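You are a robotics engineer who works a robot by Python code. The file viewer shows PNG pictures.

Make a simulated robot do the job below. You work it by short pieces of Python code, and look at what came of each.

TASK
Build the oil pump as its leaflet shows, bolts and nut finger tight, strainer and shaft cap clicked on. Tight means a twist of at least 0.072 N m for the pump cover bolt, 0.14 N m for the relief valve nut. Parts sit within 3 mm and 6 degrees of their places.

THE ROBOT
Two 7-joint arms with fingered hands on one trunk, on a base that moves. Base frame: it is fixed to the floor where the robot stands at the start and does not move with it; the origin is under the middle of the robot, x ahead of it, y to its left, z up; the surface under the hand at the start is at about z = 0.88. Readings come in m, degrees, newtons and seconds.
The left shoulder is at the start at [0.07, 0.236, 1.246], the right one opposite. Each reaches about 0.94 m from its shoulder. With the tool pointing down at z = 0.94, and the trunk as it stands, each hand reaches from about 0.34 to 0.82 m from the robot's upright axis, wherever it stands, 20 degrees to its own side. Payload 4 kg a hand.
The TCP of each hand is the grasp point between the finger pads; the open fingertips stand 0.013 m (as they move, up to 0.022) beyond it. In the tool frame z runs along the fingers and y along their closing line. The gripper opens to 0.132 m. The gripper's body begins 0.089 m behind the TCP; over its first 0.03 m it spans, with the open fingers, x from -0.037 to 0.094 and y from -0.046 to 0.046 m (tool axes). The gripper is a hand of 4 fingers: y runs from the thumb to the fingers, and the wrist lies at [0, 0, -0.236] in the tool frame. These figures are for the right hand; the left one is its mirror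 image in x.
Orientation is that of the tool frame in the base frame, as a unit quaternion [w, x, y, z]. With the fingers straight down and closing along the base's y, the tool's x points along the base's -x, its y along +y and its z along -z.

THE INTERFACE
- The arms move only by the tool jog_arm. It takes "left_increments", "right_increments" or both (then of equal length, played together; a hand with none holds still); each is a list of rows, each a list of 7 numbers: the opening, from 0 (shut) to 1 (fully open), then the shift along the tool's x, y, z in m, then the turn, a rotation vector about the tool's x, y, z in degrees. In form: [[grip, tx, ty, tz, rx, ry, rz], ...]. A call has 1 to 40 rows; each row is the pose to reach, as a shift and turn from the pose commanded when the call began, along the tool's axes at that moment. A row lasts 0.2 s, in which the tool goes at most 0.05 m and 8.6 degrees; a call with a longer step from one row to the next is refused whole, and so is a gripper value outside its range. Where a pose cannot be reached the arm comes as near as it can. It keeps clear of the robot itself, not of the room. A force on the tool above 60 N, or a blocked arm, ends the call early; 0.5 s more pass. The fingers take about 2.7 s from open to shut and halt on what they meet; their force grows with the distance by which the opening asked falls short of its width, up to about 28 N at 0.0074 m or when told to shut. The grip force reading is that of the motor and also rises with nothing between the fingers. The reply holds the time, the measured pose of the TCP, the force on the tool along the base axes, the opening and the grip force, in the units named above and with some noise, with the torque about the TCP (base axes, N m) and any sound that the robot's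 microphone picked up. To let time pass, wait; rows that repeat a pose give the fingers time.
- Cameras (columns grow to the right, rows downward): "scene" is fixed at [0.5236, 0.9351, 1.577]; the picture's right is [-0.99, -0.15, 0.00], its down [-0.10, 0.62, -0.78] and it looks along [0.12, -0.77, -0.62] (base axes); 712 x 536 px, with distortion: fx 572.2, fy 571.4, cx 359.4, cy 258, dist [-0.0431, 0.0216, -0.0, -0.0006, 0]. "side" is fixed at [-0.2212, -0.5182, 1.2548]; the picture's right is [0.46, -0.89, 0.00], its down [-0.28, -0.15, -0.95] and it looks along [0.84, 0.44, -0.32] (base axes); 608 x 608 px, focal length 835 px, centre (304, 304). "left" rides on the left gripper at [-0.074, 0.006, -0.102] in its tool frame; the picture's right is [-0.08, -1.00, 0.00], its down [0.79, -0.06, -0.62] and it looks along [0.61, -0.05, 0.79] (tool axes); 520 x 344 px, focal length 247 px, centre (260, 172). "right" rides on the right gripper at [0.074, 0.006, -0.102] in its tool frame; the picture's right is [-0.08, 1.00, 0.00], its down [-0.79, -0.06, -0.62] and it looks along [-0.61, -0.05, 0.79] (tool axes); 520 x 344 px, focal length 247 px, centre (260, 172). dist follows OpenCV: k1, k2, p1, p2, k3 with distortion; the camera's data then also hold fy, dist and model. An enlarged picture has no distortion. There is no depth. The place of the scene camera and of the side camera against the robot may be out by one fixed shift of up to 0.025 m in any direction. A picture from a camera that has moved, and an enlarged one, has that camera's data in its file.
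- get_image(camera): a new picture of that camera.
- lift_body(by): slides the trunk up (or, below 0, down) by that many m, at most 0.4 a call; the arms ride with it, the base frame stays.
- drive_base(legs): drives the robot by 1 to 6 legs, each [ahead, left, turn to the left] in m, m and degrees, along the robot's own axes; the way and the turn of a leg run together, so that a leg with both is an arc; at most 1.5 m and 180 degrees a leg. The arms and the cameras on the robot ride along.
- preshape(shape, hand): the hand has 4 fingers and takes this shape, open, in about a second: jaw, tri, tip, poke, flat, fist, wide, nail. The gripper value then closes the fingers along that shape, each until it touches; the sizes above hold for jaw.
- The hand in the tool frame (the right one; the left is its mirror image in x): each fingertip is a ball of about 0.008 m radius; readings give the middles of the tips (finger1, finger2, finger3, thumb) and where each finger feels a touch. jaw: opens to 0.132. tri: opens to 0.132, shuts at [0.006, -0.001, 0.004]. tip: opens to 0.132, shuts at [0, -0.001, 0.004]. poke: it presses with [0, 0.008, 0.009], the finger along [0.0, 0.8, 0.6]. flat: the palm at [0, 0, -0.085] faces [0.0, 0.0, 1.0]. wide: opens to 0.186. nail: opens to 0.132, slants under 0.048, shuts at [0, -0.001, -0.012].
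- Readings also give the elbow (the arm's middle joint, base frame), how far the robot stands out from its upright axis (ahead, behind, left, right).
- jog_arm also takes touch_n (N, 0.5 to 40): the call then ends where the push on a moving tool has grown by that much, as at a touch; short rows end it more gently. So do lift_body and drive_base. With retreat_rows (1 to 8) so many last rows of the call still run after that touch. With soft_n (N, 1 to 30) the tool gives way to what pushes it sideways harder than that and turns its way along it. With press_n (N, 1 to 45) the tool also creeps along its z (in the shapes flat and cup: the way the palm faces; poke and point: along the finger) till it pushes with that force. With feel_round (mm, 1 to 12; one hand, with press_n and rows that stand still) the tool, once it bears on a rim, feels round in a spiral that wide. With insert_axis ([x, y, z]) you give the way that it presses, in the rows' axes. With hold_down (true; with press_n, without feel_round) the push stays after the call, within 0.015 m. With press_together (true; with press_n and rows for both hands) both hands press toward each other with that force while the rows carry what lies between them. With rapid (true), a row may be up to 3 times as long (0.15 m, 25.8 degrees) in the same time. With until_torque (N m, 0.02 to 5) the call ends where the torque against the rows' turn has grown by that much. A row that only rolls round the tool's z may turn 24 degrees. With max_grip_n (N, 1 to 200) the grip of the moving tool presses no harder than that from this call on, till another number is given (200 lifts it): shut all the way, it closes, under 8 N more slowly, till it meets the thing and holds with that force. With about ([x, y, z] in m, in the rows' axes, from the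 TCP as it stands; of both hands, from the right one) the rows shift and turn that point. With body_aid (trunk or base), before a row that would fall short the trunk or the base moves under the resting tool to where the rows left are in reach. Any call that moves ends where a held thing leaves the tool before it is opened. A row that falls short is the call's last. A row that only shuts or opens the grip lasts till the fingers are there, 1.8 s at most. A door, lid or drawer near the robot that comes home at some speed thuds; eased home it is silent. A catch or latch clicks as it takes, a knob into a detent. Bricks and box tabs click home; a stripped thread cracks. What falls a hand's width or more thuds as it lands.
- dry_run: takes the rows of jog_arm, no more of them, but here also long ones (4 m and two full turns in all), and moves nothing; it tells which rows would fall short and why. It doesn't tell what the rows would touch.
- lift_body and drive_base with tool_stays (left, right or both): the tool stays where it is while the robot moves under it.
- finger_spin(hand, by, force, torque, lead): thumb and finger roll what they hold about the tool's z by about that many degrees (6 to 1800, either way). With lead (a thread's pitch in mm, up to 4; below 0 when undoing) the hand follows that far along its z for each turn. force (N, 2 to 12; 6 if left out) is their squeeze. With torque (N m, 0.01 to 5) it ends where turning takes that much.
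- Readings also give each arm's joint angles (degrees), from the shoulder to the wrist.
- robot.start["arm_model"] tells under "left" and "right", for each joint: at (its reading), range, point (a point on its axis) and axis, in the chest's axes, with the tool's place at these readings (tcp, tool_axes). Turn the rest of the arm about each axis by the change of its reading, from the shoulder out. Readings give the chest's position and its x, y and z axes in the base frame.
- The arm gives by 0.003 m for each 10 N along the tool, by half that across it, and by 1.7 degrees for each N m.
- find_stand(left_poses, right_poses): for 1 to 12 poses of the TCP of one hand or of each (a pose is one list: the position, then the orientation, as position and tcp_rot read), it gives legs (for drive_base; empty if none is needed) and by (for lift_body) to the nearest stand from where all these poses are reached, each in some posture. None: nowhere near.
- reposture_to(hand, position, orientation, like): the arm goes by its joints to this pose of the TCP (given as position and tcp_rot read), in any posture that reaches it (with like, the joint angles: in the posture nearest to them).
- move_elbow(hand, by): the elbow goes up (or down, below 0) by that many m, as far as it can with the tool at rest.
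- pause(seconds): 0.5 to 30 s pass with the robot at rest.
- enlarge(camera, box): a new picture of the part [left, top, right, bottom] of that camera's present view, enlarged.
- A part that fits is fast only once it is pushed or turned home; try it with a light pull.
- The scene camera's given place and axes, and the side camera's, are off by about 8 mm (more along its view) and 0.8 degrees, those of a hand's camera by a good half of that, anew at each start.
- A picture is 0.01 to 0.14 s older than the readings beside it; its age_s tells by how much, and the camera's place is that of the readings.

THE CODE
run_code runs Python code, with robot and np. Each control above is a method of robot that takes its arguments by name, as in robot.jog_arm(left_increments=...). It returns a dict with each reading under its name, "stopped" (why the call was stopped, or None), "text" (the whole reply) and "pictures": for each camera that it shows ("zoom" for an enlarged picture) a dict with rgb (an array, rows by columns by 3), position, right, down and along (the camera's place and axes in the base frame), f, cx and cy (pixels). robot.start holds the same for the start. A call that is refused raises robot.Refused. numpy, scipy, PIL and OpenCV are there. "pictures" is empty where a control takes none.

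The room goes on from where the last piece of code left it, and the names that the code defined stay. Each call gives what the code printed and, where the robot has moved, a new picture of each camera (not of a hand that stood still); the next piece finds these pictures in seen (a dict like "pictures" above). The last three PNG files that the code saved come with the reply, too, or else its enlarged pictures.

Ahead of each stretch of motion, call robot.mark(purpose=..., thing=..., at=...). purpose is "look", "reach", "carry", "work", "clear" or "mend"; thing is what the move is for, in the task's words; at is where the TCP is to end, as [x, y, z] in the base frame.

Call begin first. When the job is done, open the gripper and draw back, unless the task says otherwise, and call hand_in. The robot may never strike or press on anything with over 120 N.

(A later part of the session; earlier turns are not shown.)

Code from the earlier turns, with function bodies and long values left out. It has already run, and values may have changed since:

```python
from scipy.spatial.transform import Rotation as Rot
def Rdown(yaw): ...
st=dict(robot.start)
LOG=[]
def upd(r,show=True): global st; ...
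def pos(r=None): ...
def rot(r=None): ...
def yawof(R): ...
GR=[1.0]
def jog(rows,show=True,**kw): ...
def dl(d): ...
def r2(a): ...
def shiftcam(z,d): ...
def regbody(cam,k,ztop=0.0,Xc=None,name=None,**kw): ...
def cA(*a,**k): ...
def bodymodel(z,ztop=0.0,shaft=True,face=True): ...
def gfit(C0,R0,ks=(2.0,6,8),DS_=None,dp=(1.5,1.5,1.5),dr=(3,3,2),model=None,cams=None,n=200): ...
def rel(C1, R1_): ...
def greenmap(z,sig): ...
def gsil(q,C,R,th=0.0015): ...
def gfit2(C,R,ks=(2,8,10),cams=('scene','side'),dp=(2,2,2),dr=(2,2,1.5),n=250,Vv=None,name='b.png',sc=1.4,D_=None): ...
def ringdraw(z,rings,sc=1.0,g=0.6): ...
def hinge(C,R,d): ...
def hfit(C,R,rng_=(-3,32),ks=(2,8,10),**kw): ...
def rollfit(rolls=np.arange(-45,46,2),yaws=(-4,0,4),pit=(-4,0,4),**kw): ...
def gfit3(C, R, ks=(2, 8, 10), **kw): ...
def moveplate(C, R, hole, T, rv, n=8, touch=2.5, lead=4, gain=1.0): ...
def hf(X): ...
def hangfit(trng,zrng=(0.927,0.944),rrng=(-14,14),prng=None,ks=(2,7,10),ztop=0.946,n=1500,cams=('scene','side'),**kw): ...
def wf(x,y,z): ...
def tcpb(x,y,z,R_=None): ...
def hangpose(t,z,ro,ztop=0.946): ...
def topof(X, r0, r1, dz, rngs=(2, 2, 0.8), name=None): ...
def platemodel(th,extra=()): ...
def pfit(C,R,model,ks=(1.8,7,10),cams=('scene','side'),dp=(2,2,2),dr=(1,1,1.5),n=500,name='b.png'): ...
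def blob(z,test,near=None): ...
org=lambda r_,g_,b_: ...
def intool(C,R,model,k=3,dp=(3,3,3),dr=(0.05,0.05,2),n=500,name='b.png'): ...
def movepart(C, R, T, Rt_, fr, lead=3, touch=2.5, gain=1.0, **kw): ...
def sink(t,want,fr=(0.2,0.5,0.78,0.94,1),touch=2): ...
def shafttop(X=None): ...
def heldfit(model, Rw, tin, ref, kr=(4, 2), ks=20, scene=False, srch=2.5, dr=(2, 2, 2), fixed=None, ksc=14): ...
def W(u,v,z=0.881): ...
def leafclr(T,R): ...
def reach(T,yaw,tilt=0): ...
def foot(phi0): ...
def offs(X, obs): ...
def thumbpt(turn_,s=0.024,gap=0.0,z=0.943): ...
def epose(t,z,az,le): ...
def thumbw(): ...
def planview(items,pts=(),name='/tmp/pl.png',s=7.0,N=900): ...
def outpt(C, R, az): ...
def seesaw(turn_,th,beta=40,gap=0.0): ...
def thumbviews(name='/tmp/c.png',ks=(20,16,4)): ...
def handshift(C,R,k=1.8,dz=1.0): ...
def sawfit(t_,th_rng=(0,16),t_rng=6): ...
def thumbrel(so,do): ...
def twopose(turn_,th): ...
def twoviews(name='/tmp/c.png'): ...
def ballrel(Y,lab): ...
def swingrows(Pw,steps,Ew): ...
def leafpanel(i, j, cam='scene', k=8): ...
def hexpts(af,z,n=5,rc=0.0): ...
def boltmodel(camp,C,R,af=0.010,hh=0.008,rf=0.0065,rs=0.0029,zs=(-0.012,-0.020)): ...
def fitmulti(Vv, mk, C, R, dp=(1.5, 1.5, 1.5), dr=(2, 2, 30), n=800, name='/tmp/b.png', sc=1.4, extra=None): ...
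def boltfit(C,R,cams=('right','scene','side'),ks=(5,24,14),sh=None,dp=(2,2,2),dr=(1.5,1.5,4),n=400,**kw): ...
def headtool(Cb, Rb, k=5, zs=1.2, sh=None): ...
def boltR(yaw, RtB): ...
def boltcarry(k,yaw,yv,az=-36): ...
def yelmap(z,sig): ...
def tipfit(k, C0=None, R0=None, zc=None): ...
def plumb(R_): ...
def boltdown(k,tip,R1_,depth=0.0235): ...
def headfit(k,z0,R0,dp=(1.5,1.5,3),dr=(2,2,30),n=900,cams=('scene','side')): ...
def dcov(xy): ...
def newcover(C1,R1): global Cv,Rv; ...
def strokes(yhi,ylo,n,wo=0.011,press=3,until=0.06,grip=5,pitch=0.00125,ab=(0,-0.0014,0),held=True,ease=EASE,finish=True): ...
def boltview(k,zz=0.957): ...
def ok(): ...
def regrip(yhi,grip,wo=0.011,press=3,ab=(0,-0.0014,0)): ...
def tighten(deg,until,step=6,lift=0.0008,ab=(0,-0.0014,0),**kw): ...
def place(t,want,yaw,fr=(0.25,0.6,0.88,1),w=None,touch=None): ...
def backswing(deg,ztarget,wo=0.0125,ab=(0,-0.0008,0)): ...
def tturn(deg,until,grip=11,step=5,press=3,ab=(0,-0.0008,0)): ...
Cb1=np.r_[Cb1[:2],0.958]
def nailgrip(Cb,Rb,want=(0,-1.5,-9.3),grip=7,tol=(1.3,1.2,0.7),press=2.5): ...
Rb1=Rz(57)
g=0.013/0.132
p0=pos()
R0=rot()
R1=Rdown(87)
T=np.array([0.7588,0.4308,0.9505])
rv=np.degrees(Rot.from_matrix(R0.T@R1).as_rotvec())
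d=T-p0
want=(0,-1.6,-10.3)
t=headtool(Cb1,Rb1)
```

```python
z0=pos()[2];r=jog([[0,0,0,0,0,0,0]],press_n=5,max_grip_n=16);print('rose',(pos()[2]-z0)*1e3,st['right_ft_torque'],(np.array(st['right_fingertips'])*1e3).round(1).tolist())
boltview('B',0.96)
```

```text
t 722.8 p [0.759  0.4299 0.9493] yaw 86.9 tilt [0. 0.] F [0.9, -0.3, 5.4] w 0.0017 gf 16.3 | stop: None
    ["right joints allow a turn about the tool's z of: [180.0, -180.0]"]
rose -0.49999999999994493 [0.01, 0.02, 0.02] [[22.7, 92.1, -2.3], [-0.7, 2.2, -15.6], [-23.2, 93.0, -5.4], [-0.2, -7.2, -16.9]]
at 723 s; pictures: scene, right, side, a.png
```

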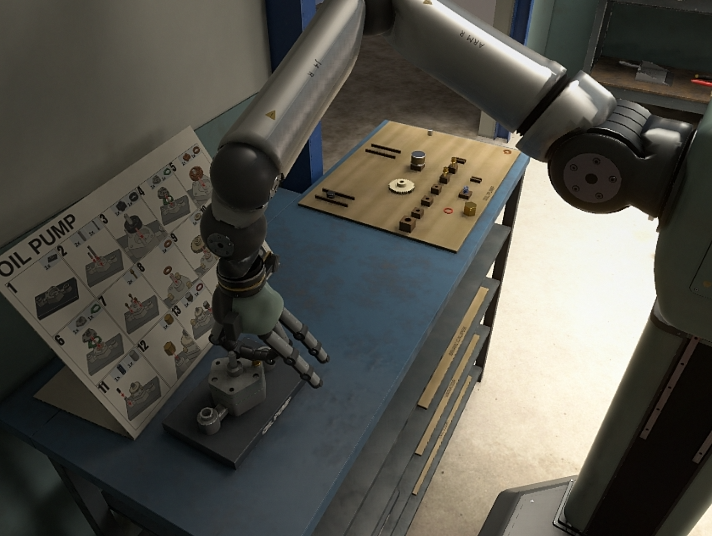

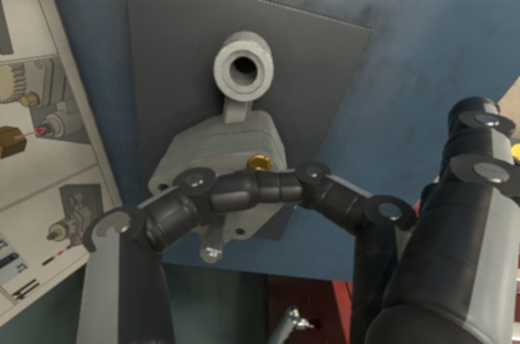

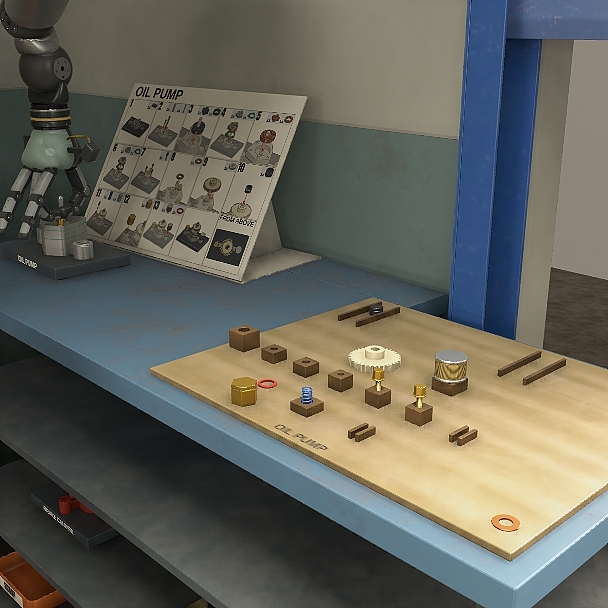

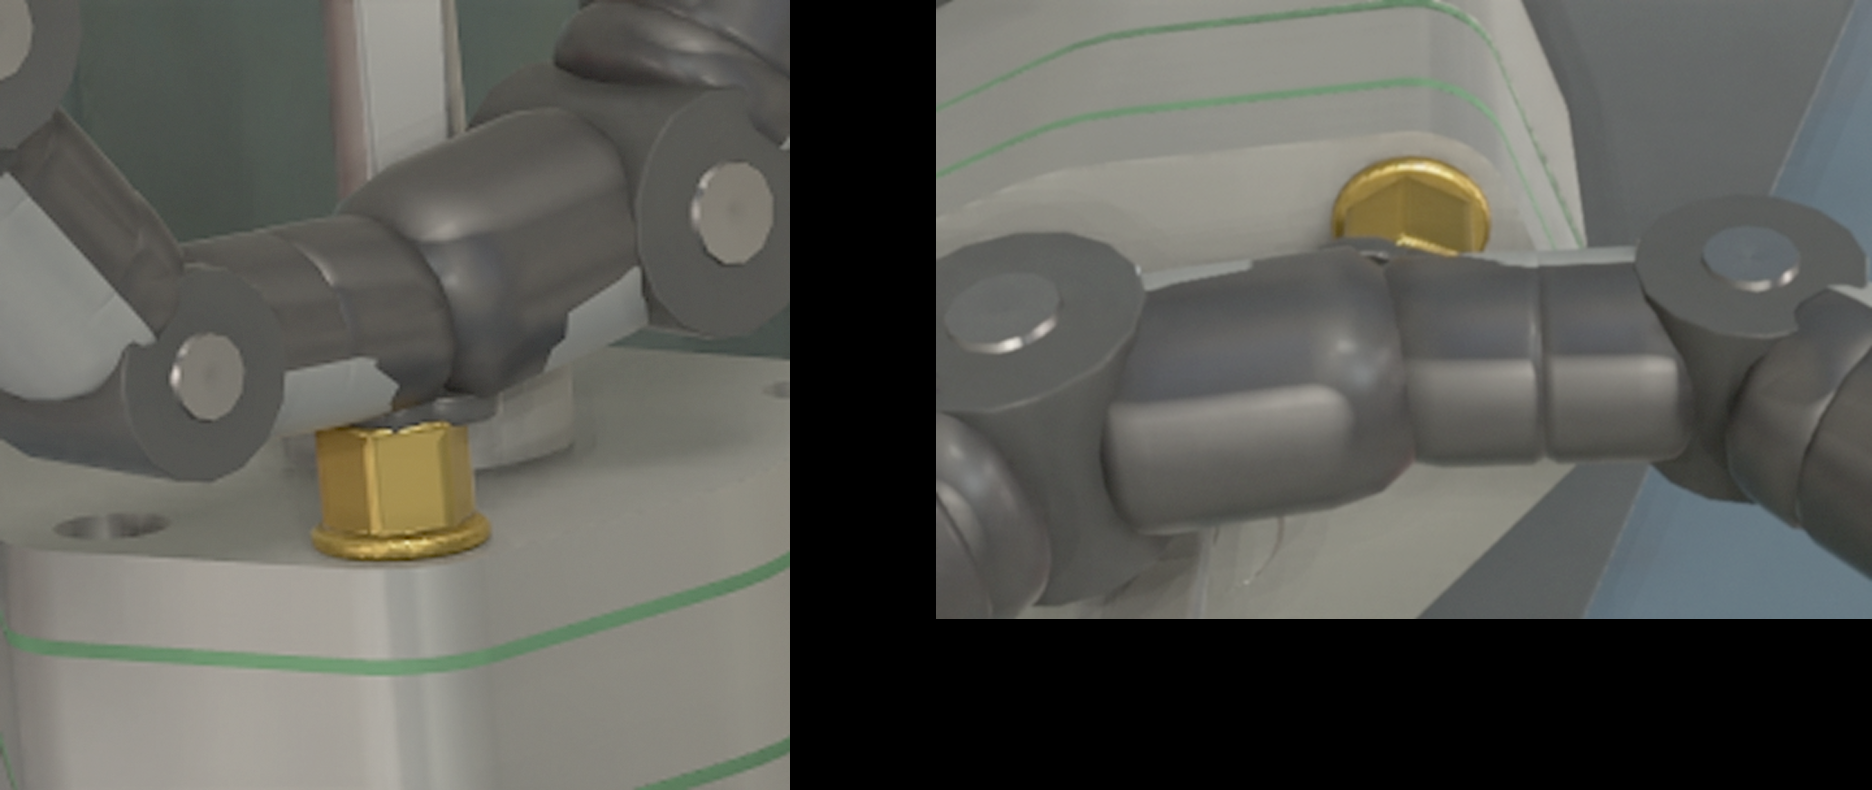

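```python
for i in range(4):
    r=robot.get_image(camera='right');print([k for k in r if k!='pictures'][:8], r.get('right_position'), r['pictures']['right']['position'], r.get('right_ft_torque'))
```

```text
['stopped', 'text', 'taken'] None [0.7485 0.3572 1.0496] None
['stopped', 'text', 'taken'] None [0.7485 0.3572 1.0496] None
['stopped', 'text', 'taken'] None [0.7485 0.3572 1.0496] None
['stopped', 'text', 'taken'] None [0.7485 0.3572 1.0496] None
at 723 s; pictures: none, as the robot has not moved
```

```python
g=0.013/0.132;GR[0]=g
r=jog([[g,0,0,0,0,0,0],[g,0,0.0003,-0.0005,0,0,0],[g,0,0.0006,-0.001,0,0,0]])
t=headtool(Cb1,Rb1);boltview('B',0.96)
```

```text
t 724.9 p [0.7579 0.4312 0.9492] yaw 86.9 tilt [-0.16  0.  ] F [-0.9, 0.1, 0.4] w 0.0131 gf 0.0 | stop: None
    ["right joints allow a turn about the tool's z of: [180.0, -180.0]"]
head in tool [-0.32 -1.46 -9.36] shift [ 2.4 -0.7 -0.6]
at 725 s; pictures: scene, right, side, b.png, a.png
```

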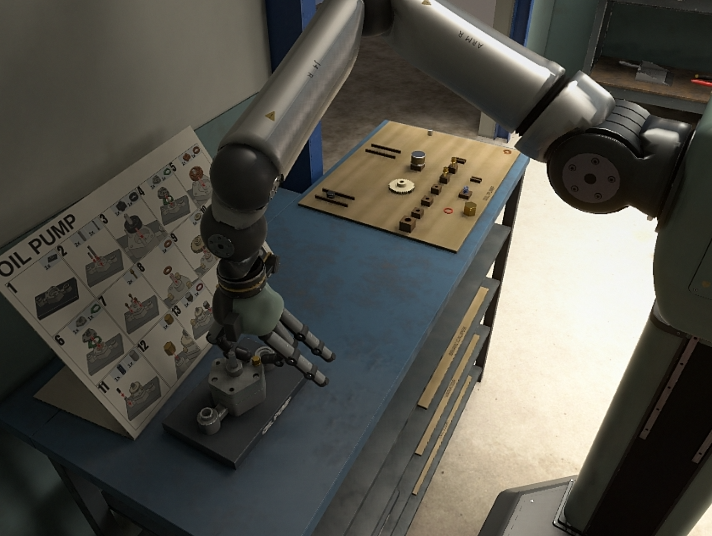

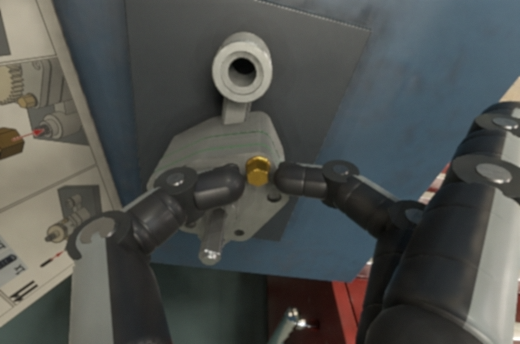

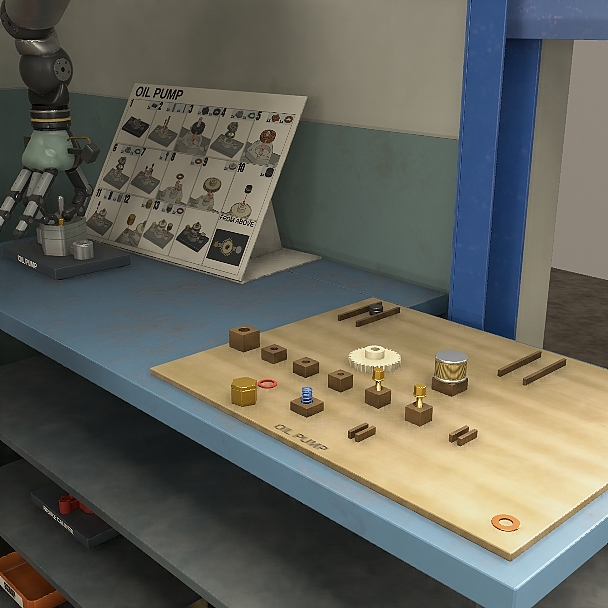

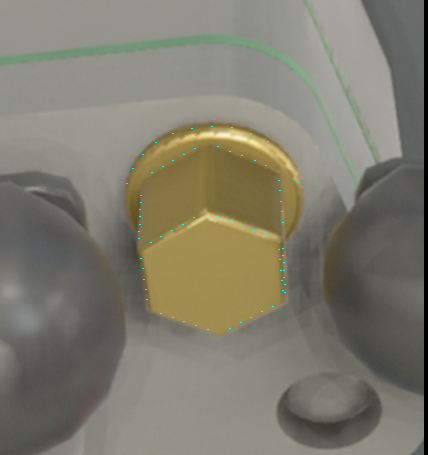

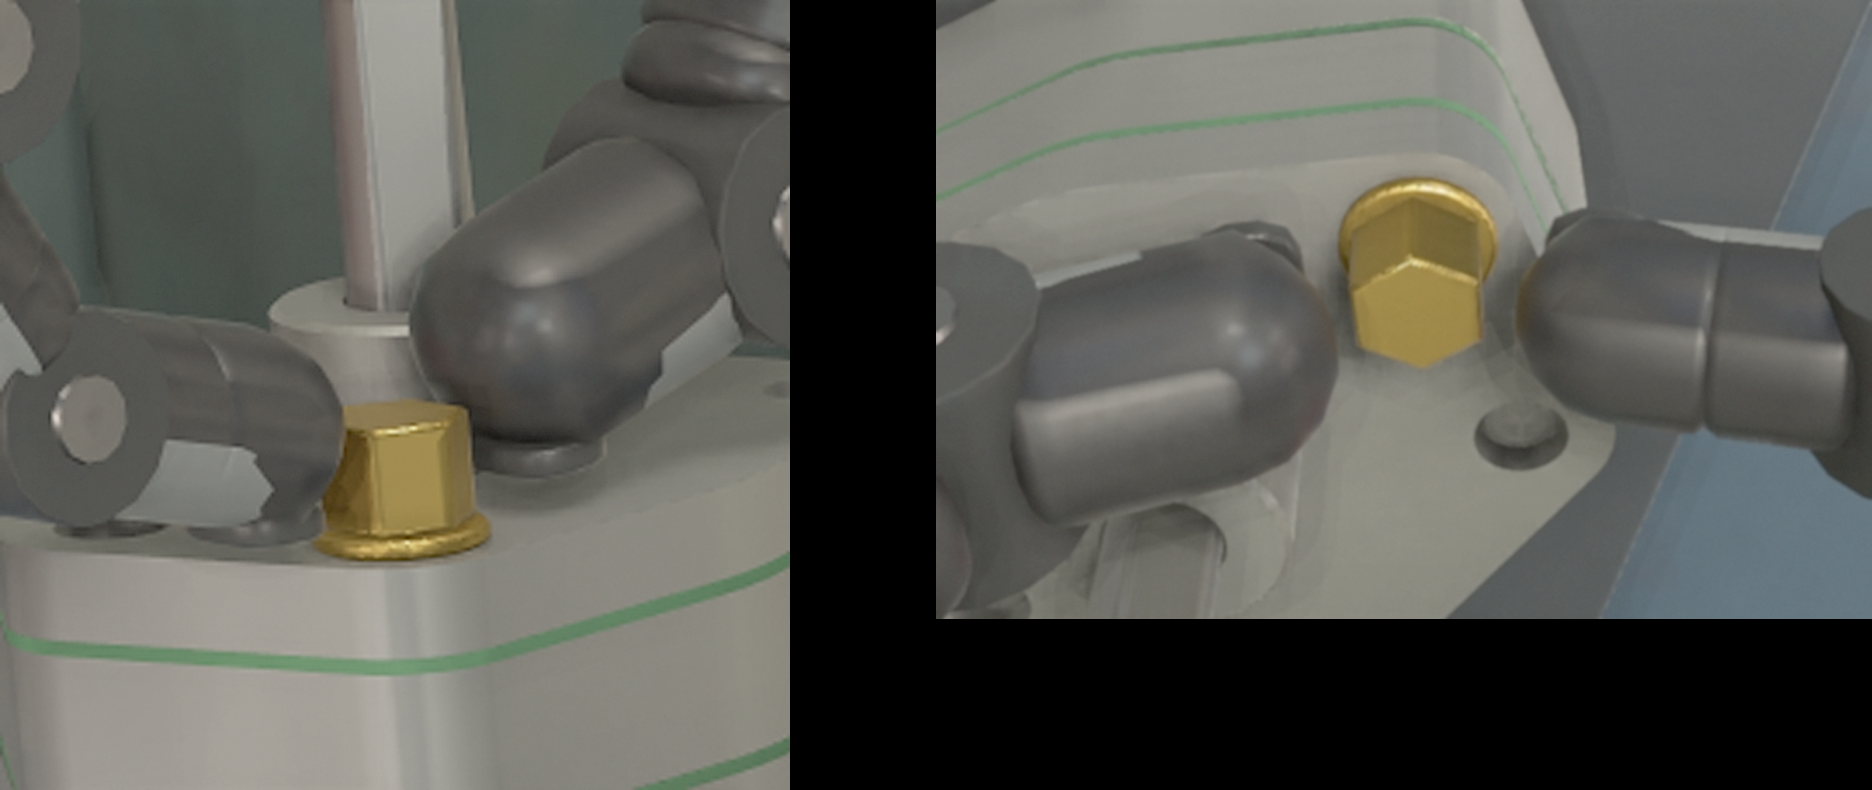

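```python
def sq(grip,press,n=2,dz=0):
    z0=pos()[2];r=jog([[0,0,0,dz,0,0,0]]*n,press_n=press,max_grip_n=grip);print('rose',round((pos()[2]-z0)*1e3,1),st['right_ft_torque'],(np.array(st['right_fingertips'])[[1,3]]*1e3).round(1).tolist());return r
r=sq(3,3,2,0.001)
boltview('B',0.96)
```

```text
t 726.2 p [0.7575 0.4301 0.9509] yaw 86.9 tilt [0.   0.16] F [-0.6, 0.1, 4.9] w 0.0041 gf 3.1 | stop: None
    ["right joints allow a turn about the tool's z of: [180.0, -180.0]"]
rose 1.7 [0.01, -0.01, -0.02] [[-0.6, 9.1, -11.2], [0.5, -12.6, -13.3]]
at 726 s; pictures: scene, right, side, a.png
```

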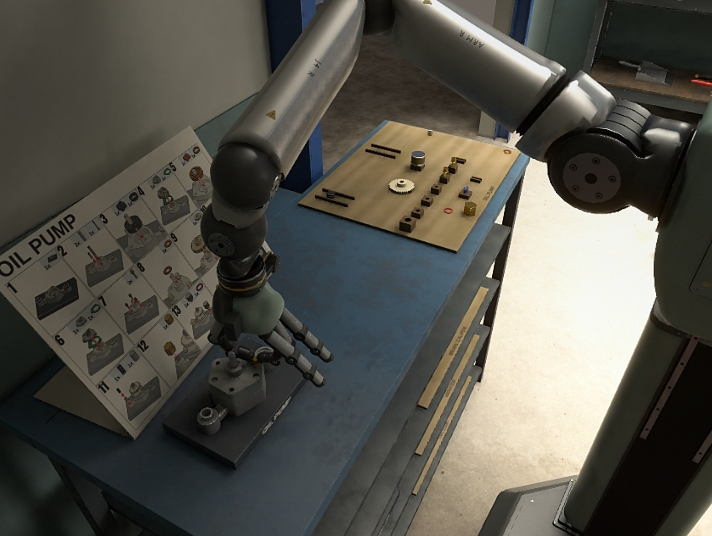

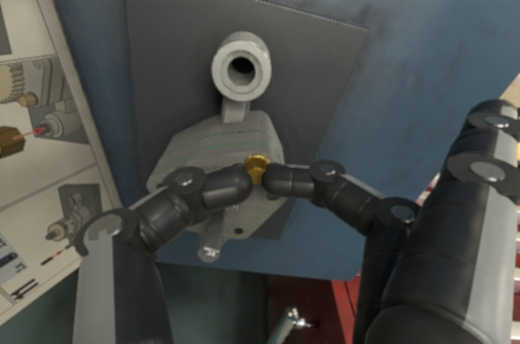

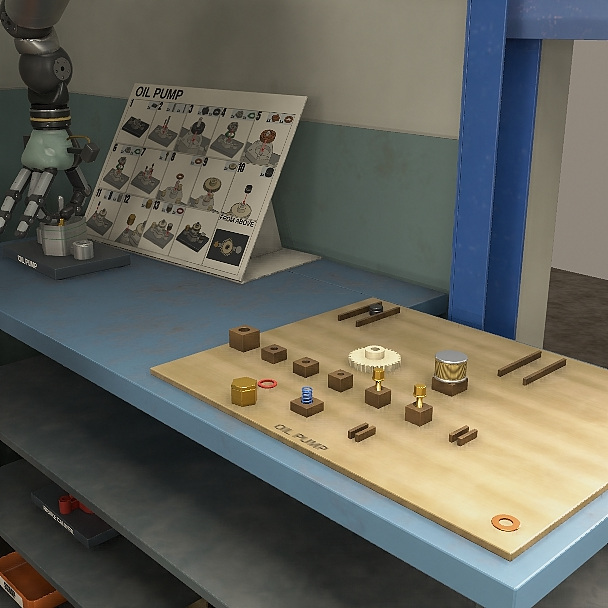

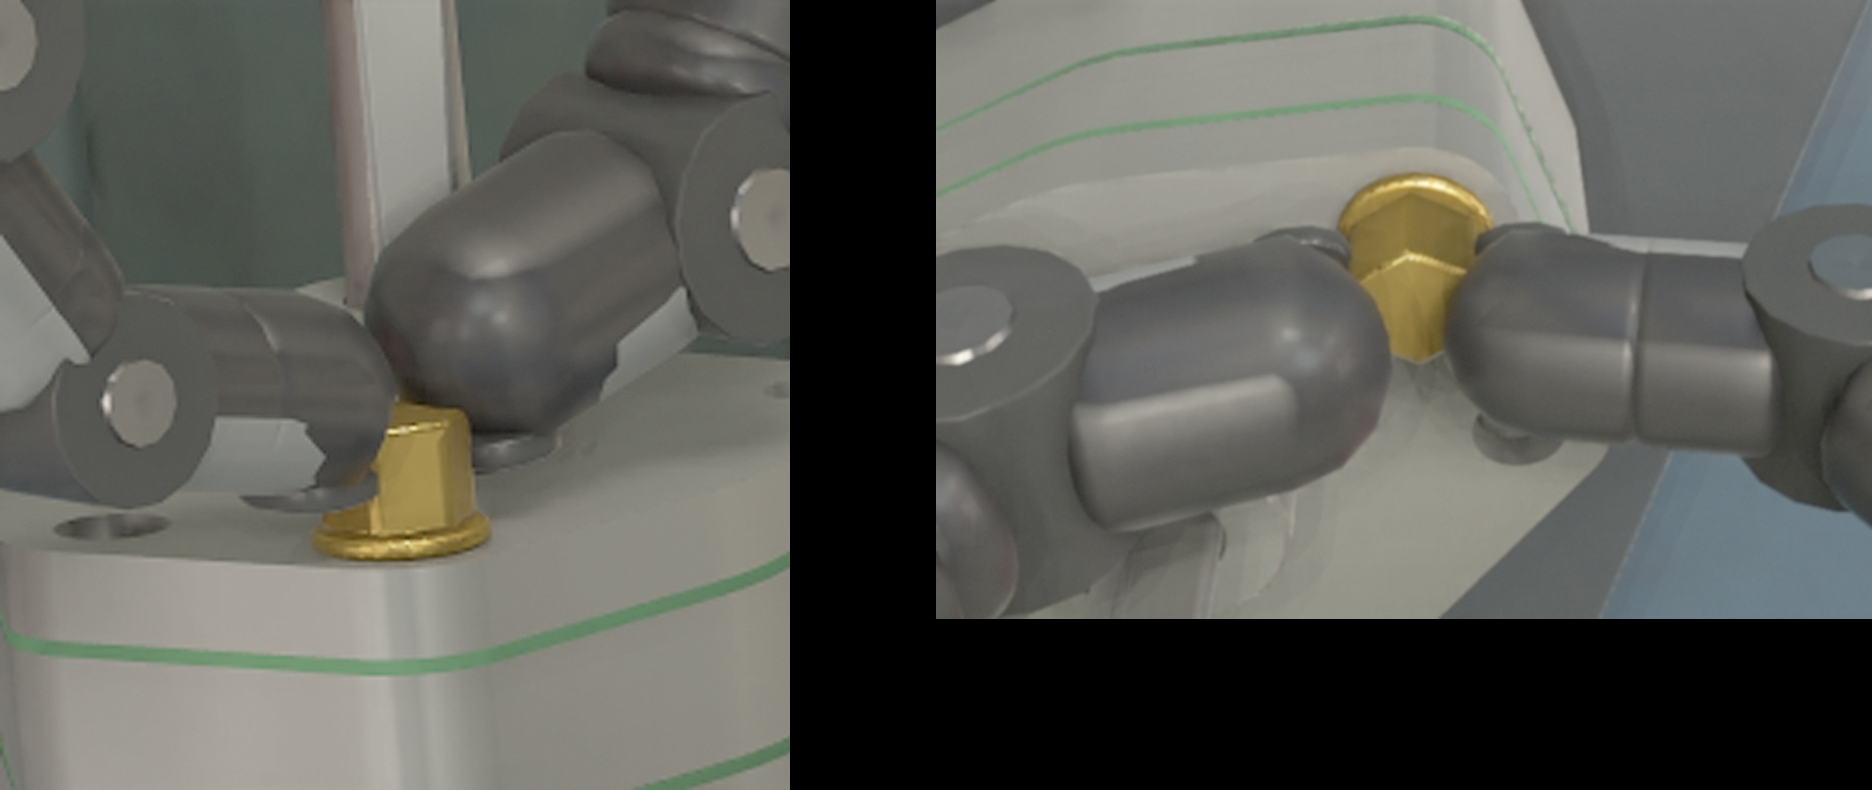

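```python
r=robot.pause(seconds=0.5);upd(r);print(st['right_ft_torque'],(np.array(st['right_fingertips'])*1e3).round(1).tolist());print([l for l in r['text'].split('\n') if l.startswith('right')])
boltview('B',0.96)
```

```text
t 726.7 p [0.7575 0.43   0.9508] yaw 86.9 tilt [0. 0.] F [-0.1, 0.2, 6.8] w 0.004 gf 3.1 | stop: None
    ['left_mean force: [0.23, -0.2, 0.07]', 'right_mean force: [-0.94, -0.2, 5.65]']
[-0.01, -0.01, 0.02] [[23.4, 95.9, -6.9], [-0.6, 9.1, -11.2], [-22.6, 93.6, -5.1], [0.5, -12.6, -13.3]]
['right_position: [0.7575, 0.43, 0.9508]', 'right_tcp_rot: [0.0, -0.688, 0.726, 0.0]', 'right_ft_force: [-0.1, 0.2, 6.8]', 'right_mean force: [-0.94, -0.2, 5.65]', 'right_ft_torque: [-0.01, -0.01, 0.02]', 'right_grip_width: 0.004', 'right_grip_force: 3.1', 'right_shape: nail', 'right_fingertips: [[0.0234, 0.0959, -0.0069], [-0.0006, 0.0091, -0.0112], [-0.0226, 0.0936, -0.0051], [0.0005, -0.0126, -0.0133]]', 'right_joint angles: [-3.3, 117.6, -22.3, 108.5, -57.1, 18.4, -2.4]', 'right_elbow: [0.6271, 0.2038, 1.3967]']
at 727 s; pictures: scene, side, a.png
```

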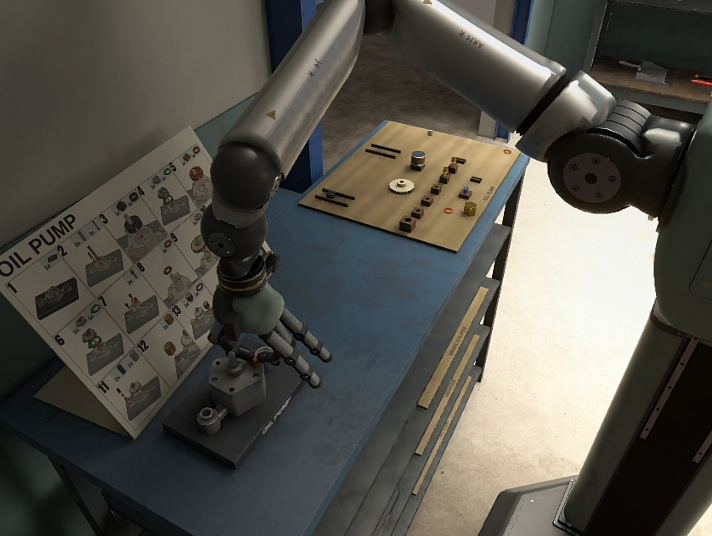

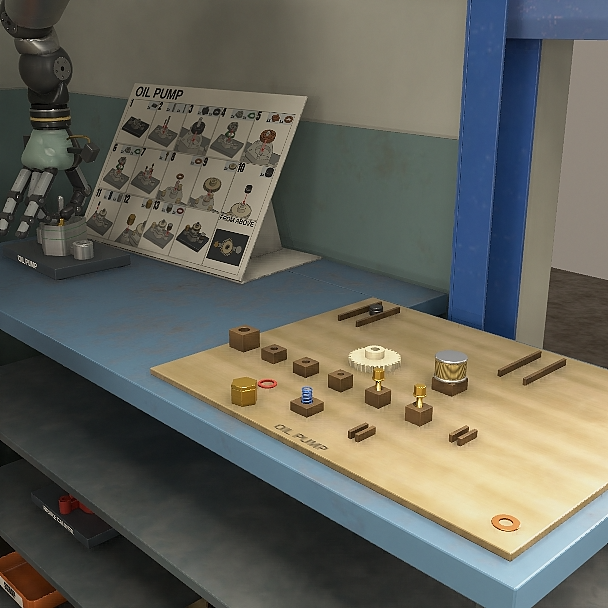

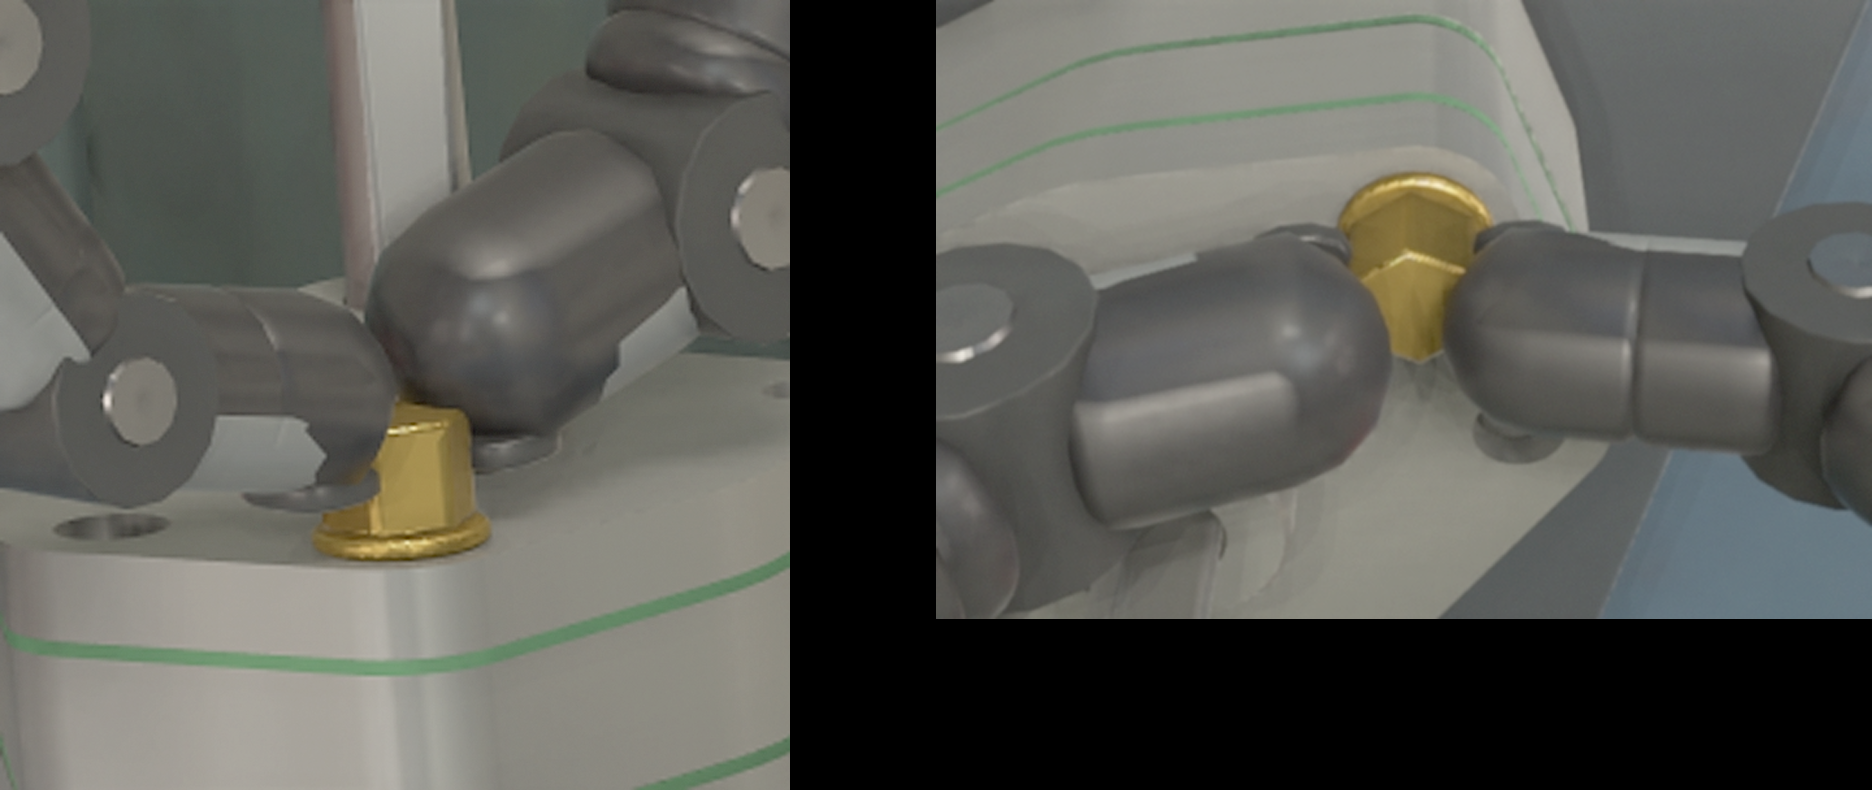

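```python
r=sq(5,7,3,0.0006)
if st['right_grip_width']>0.0025: r=sq(7,7,3,0.0006)
boltview('B',0.96)
```

```text
t 727.8 p [0.7569 0.4303 0.9506] yaw 86.9 tilt [0. 0.] F [-0.7, -0.1, 8.8] w 0.0039 gf 5.0 | stop: None
    ['left_mean force: [0.31, -0.27, 0.15]', 'right_mean force: [-0.83, -0.05, 7.58]', "right joints allow a turn about the tool's z of: [180.0, -180.0]"]
rose -0.2 [0.01, -0.02, -0.01] [[-0.6, 9.1, -11.2], [0.5, -12.6, -13.3]]
t 728.6 p [0.758  0.429  0.9511] yaw 86.9 tilt [0. 0.] F [-0.8, -0.4, 6.9] w 0.0037 gf 7.4 | stop: None
    ['left_mean force: [0.35, 0.03, 0.22]', 'right_mean force: [-1.03, -0.3, 6.5]', 'right_touch: [-, [0.0, 0.0039, -0.0052], -, [0.0, -0.0062, -0.0052]]', "right joints allow a turn about the tool's z of: [180.0, -180.0]"]
rose 0.5 [0.01, -0.01, -0.02] [[0.5, 8.5, -12.2], [0.5, -12.6, -13.3]]
at 729 s; pictures: scene, side, a.png
```

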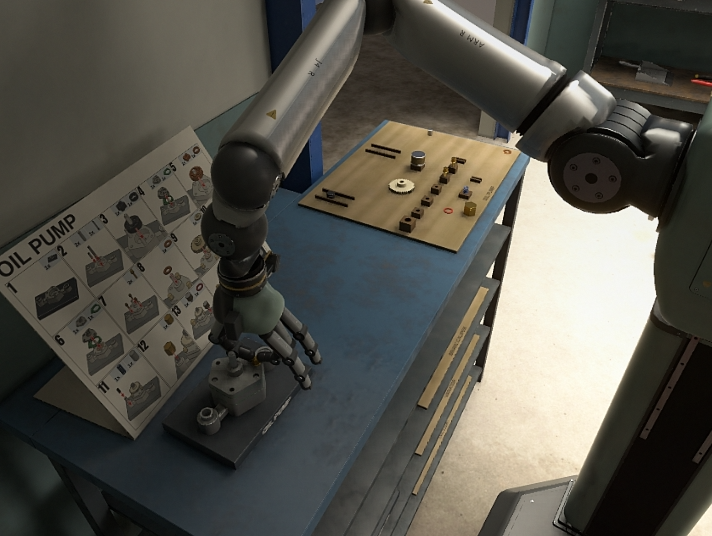

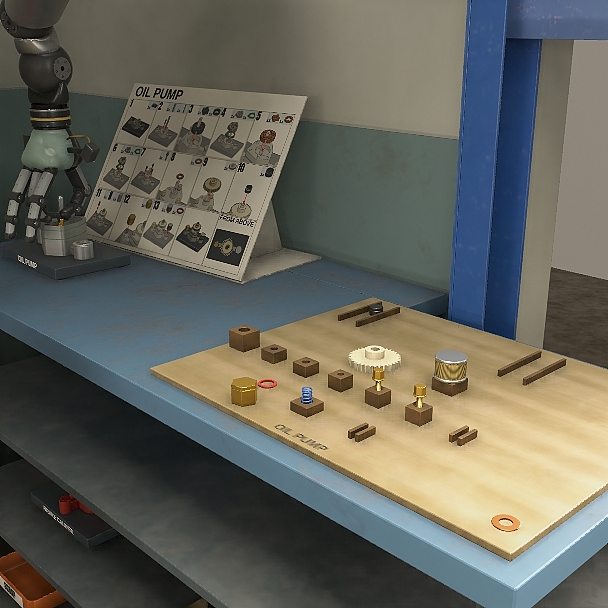

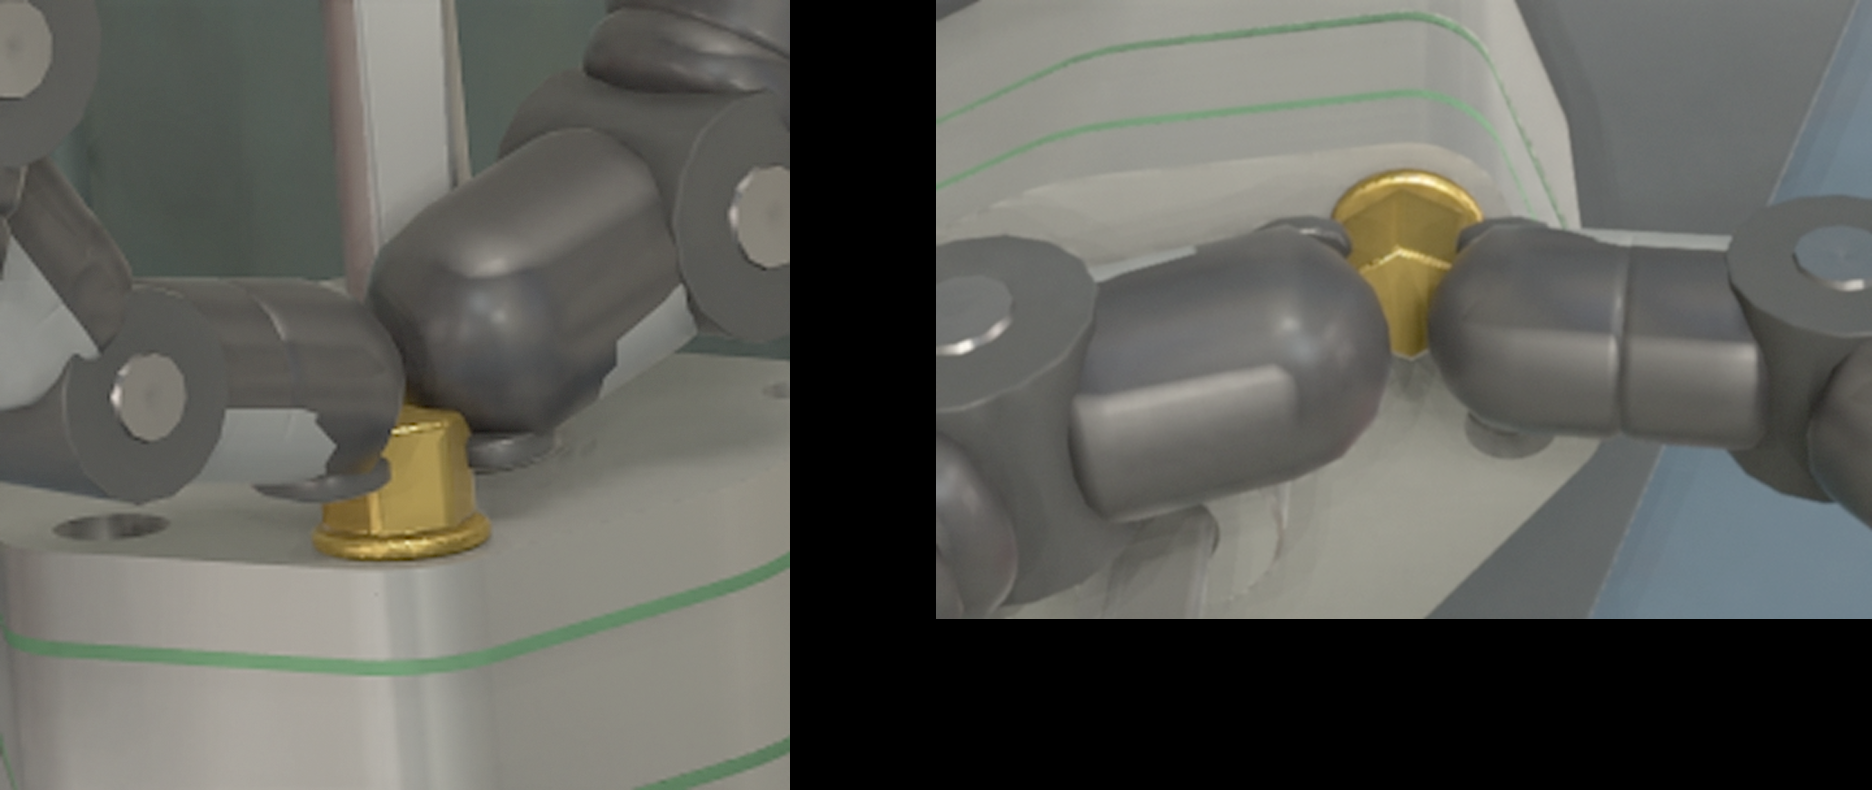

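```python
r=sq(9.5,8,3,0.0008)
if st['right_grip_width']>0.0025 and st.get('right_touch'): r=sq(12,8,3,0.0008)
boltview('B',0.96)
```

```text
t 729.5 p [0.758 0.429 0.951] yaw 86.8 tilt [ 0.08 -0.08] F [0.6, -2.4, 8.6] w 0.0037 gf 9.3 | stop: None
    ['left_mean force: [0.25, 0.03, -0.39]', 'right_mean force: [-0.36, -1.6, 8.42]', 'right_touch: [-, [-0.0014, 0.0039, -0.0044], -, [-0.0005, -0.0065, -0.0052]]', "right joints allow a turn about the tool's z of: [180.0, -180.0]"]
rose -0.1 [0.04, 0.02, 0.03] [[0.5, 8.5, -12.2], [0.5, -12.6, -13.3]]
t 730.5 p [0.7607 0.4318 0.9508] yaw 86.8 tilt [ 0.16 -0.  ] F [7.9, -1.0, 15.5] w 0.0006 gf 11.4 | stop: None
    ['left_mean force: [-0.14, 0.3, 0.09]', 'right_mean force: [6.59, -0.81, 8.82]', "right joints allow a turn about the tool's z of: [180.0, -180.0]"]
rose -0.2 [0.05, -0.1, -0.01] [[-0.1, 1.9, -15.0], [-0.5, -10.0, -14.0]]
at 730 s; pictures: scene, right, side, a.png
```

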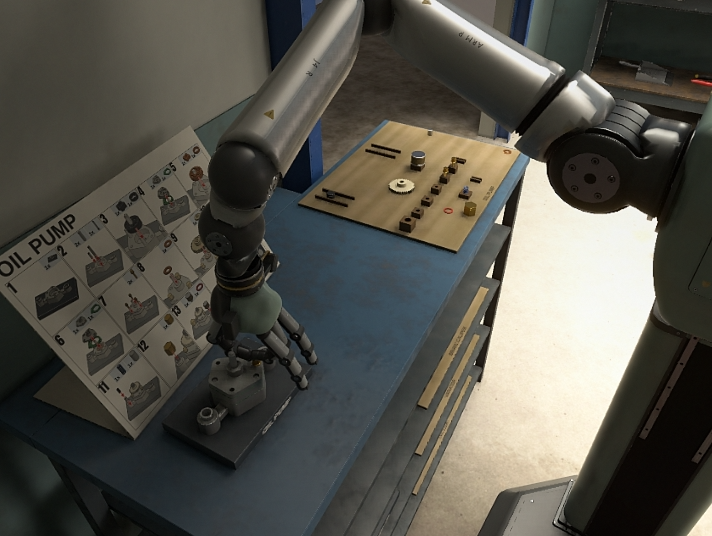

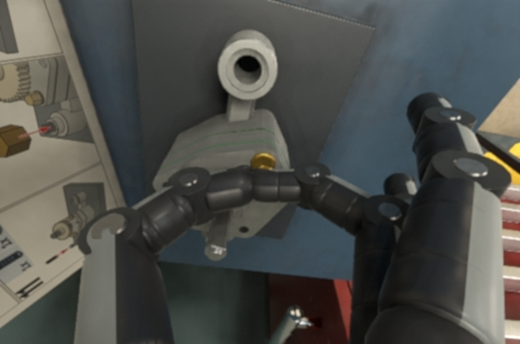

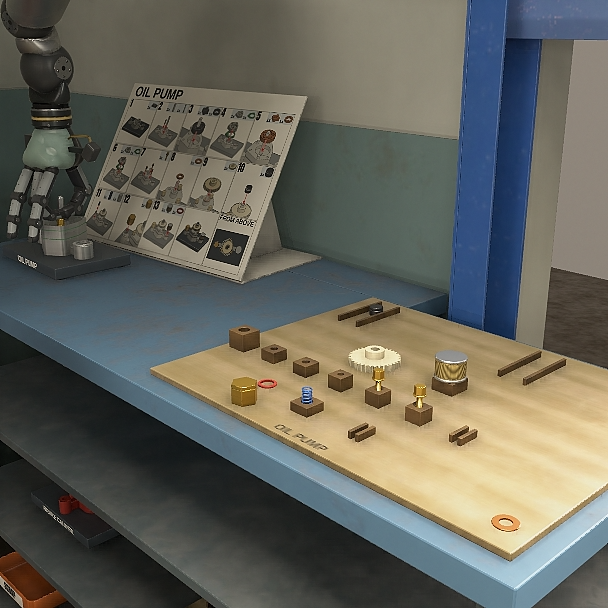

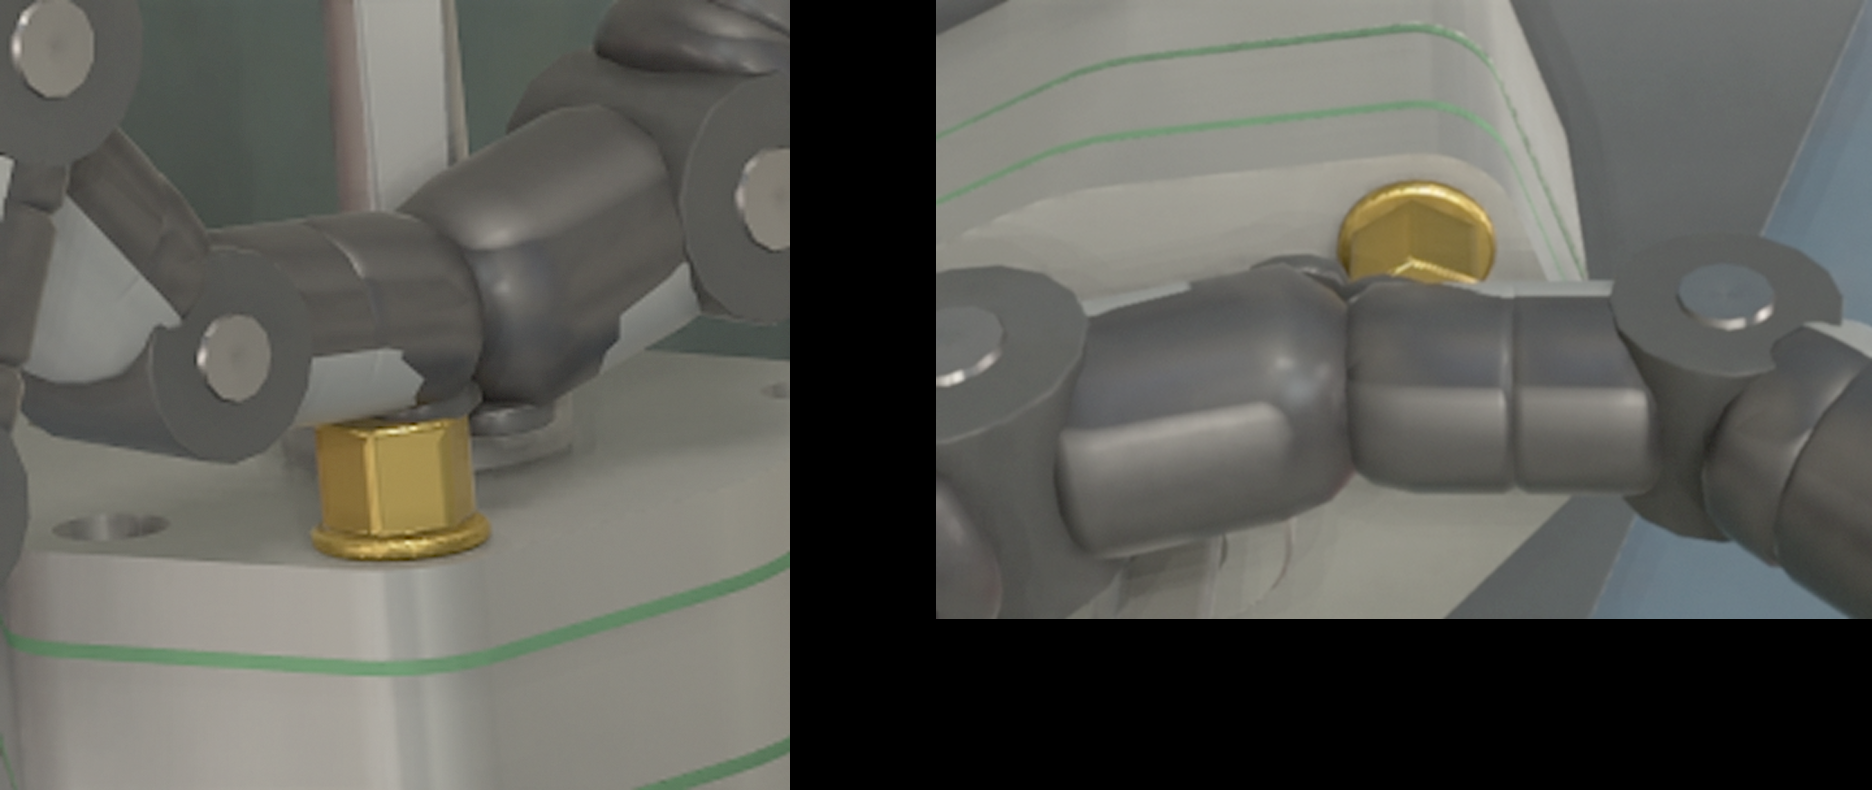

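```python
g=0.013/0.132;GR[0]=g
r=jog([[g,0,0,-0.002,0,0,0],[g,0,0,-0.004,0,0,0],[g,0,0,-0.004,0,0,0]])
t=headtool(Cb1,Rb1)
want=(0,-1.6,-10.8)
if np.any(np.abs(t*1e3-want)>(1.0,1.0,0.8)): place(t,want,87,fr=(0.6,1));t=headtool(Cb1,Rb1)
boltview('B',0.96)
```

```text
t 731.5 p [0.7579 0.4296 0.9515] yaw 86.9 tilt [-0.08 -0.08] F [0.2, 0.4, 0.1] w 0.0115 gf 0.1 | stop: None
    ["right joints allow a turn about the tool's z of: [180.0, -180.0]"]
head in tool [-1.13 -1.13 -7.12] shift [ 2.7  0.1 -0.6]
t 732.2 p [0.7562 0.4323 0.947 ] yaw 86.9 tilt [-0.   -0.16] F [-0.3, -0.2, 1.1] w 0.0125 gf 0.1 | stop: None
    ["right joints allow a turn about the tool's z of: [180.0, -180.0]"]
head in tool [  1.18  -2.66 -11.35] shift [ 3.  -0.3 -0.4]
at 732 s; pictures: scene, right, side, b.png, a.png
```

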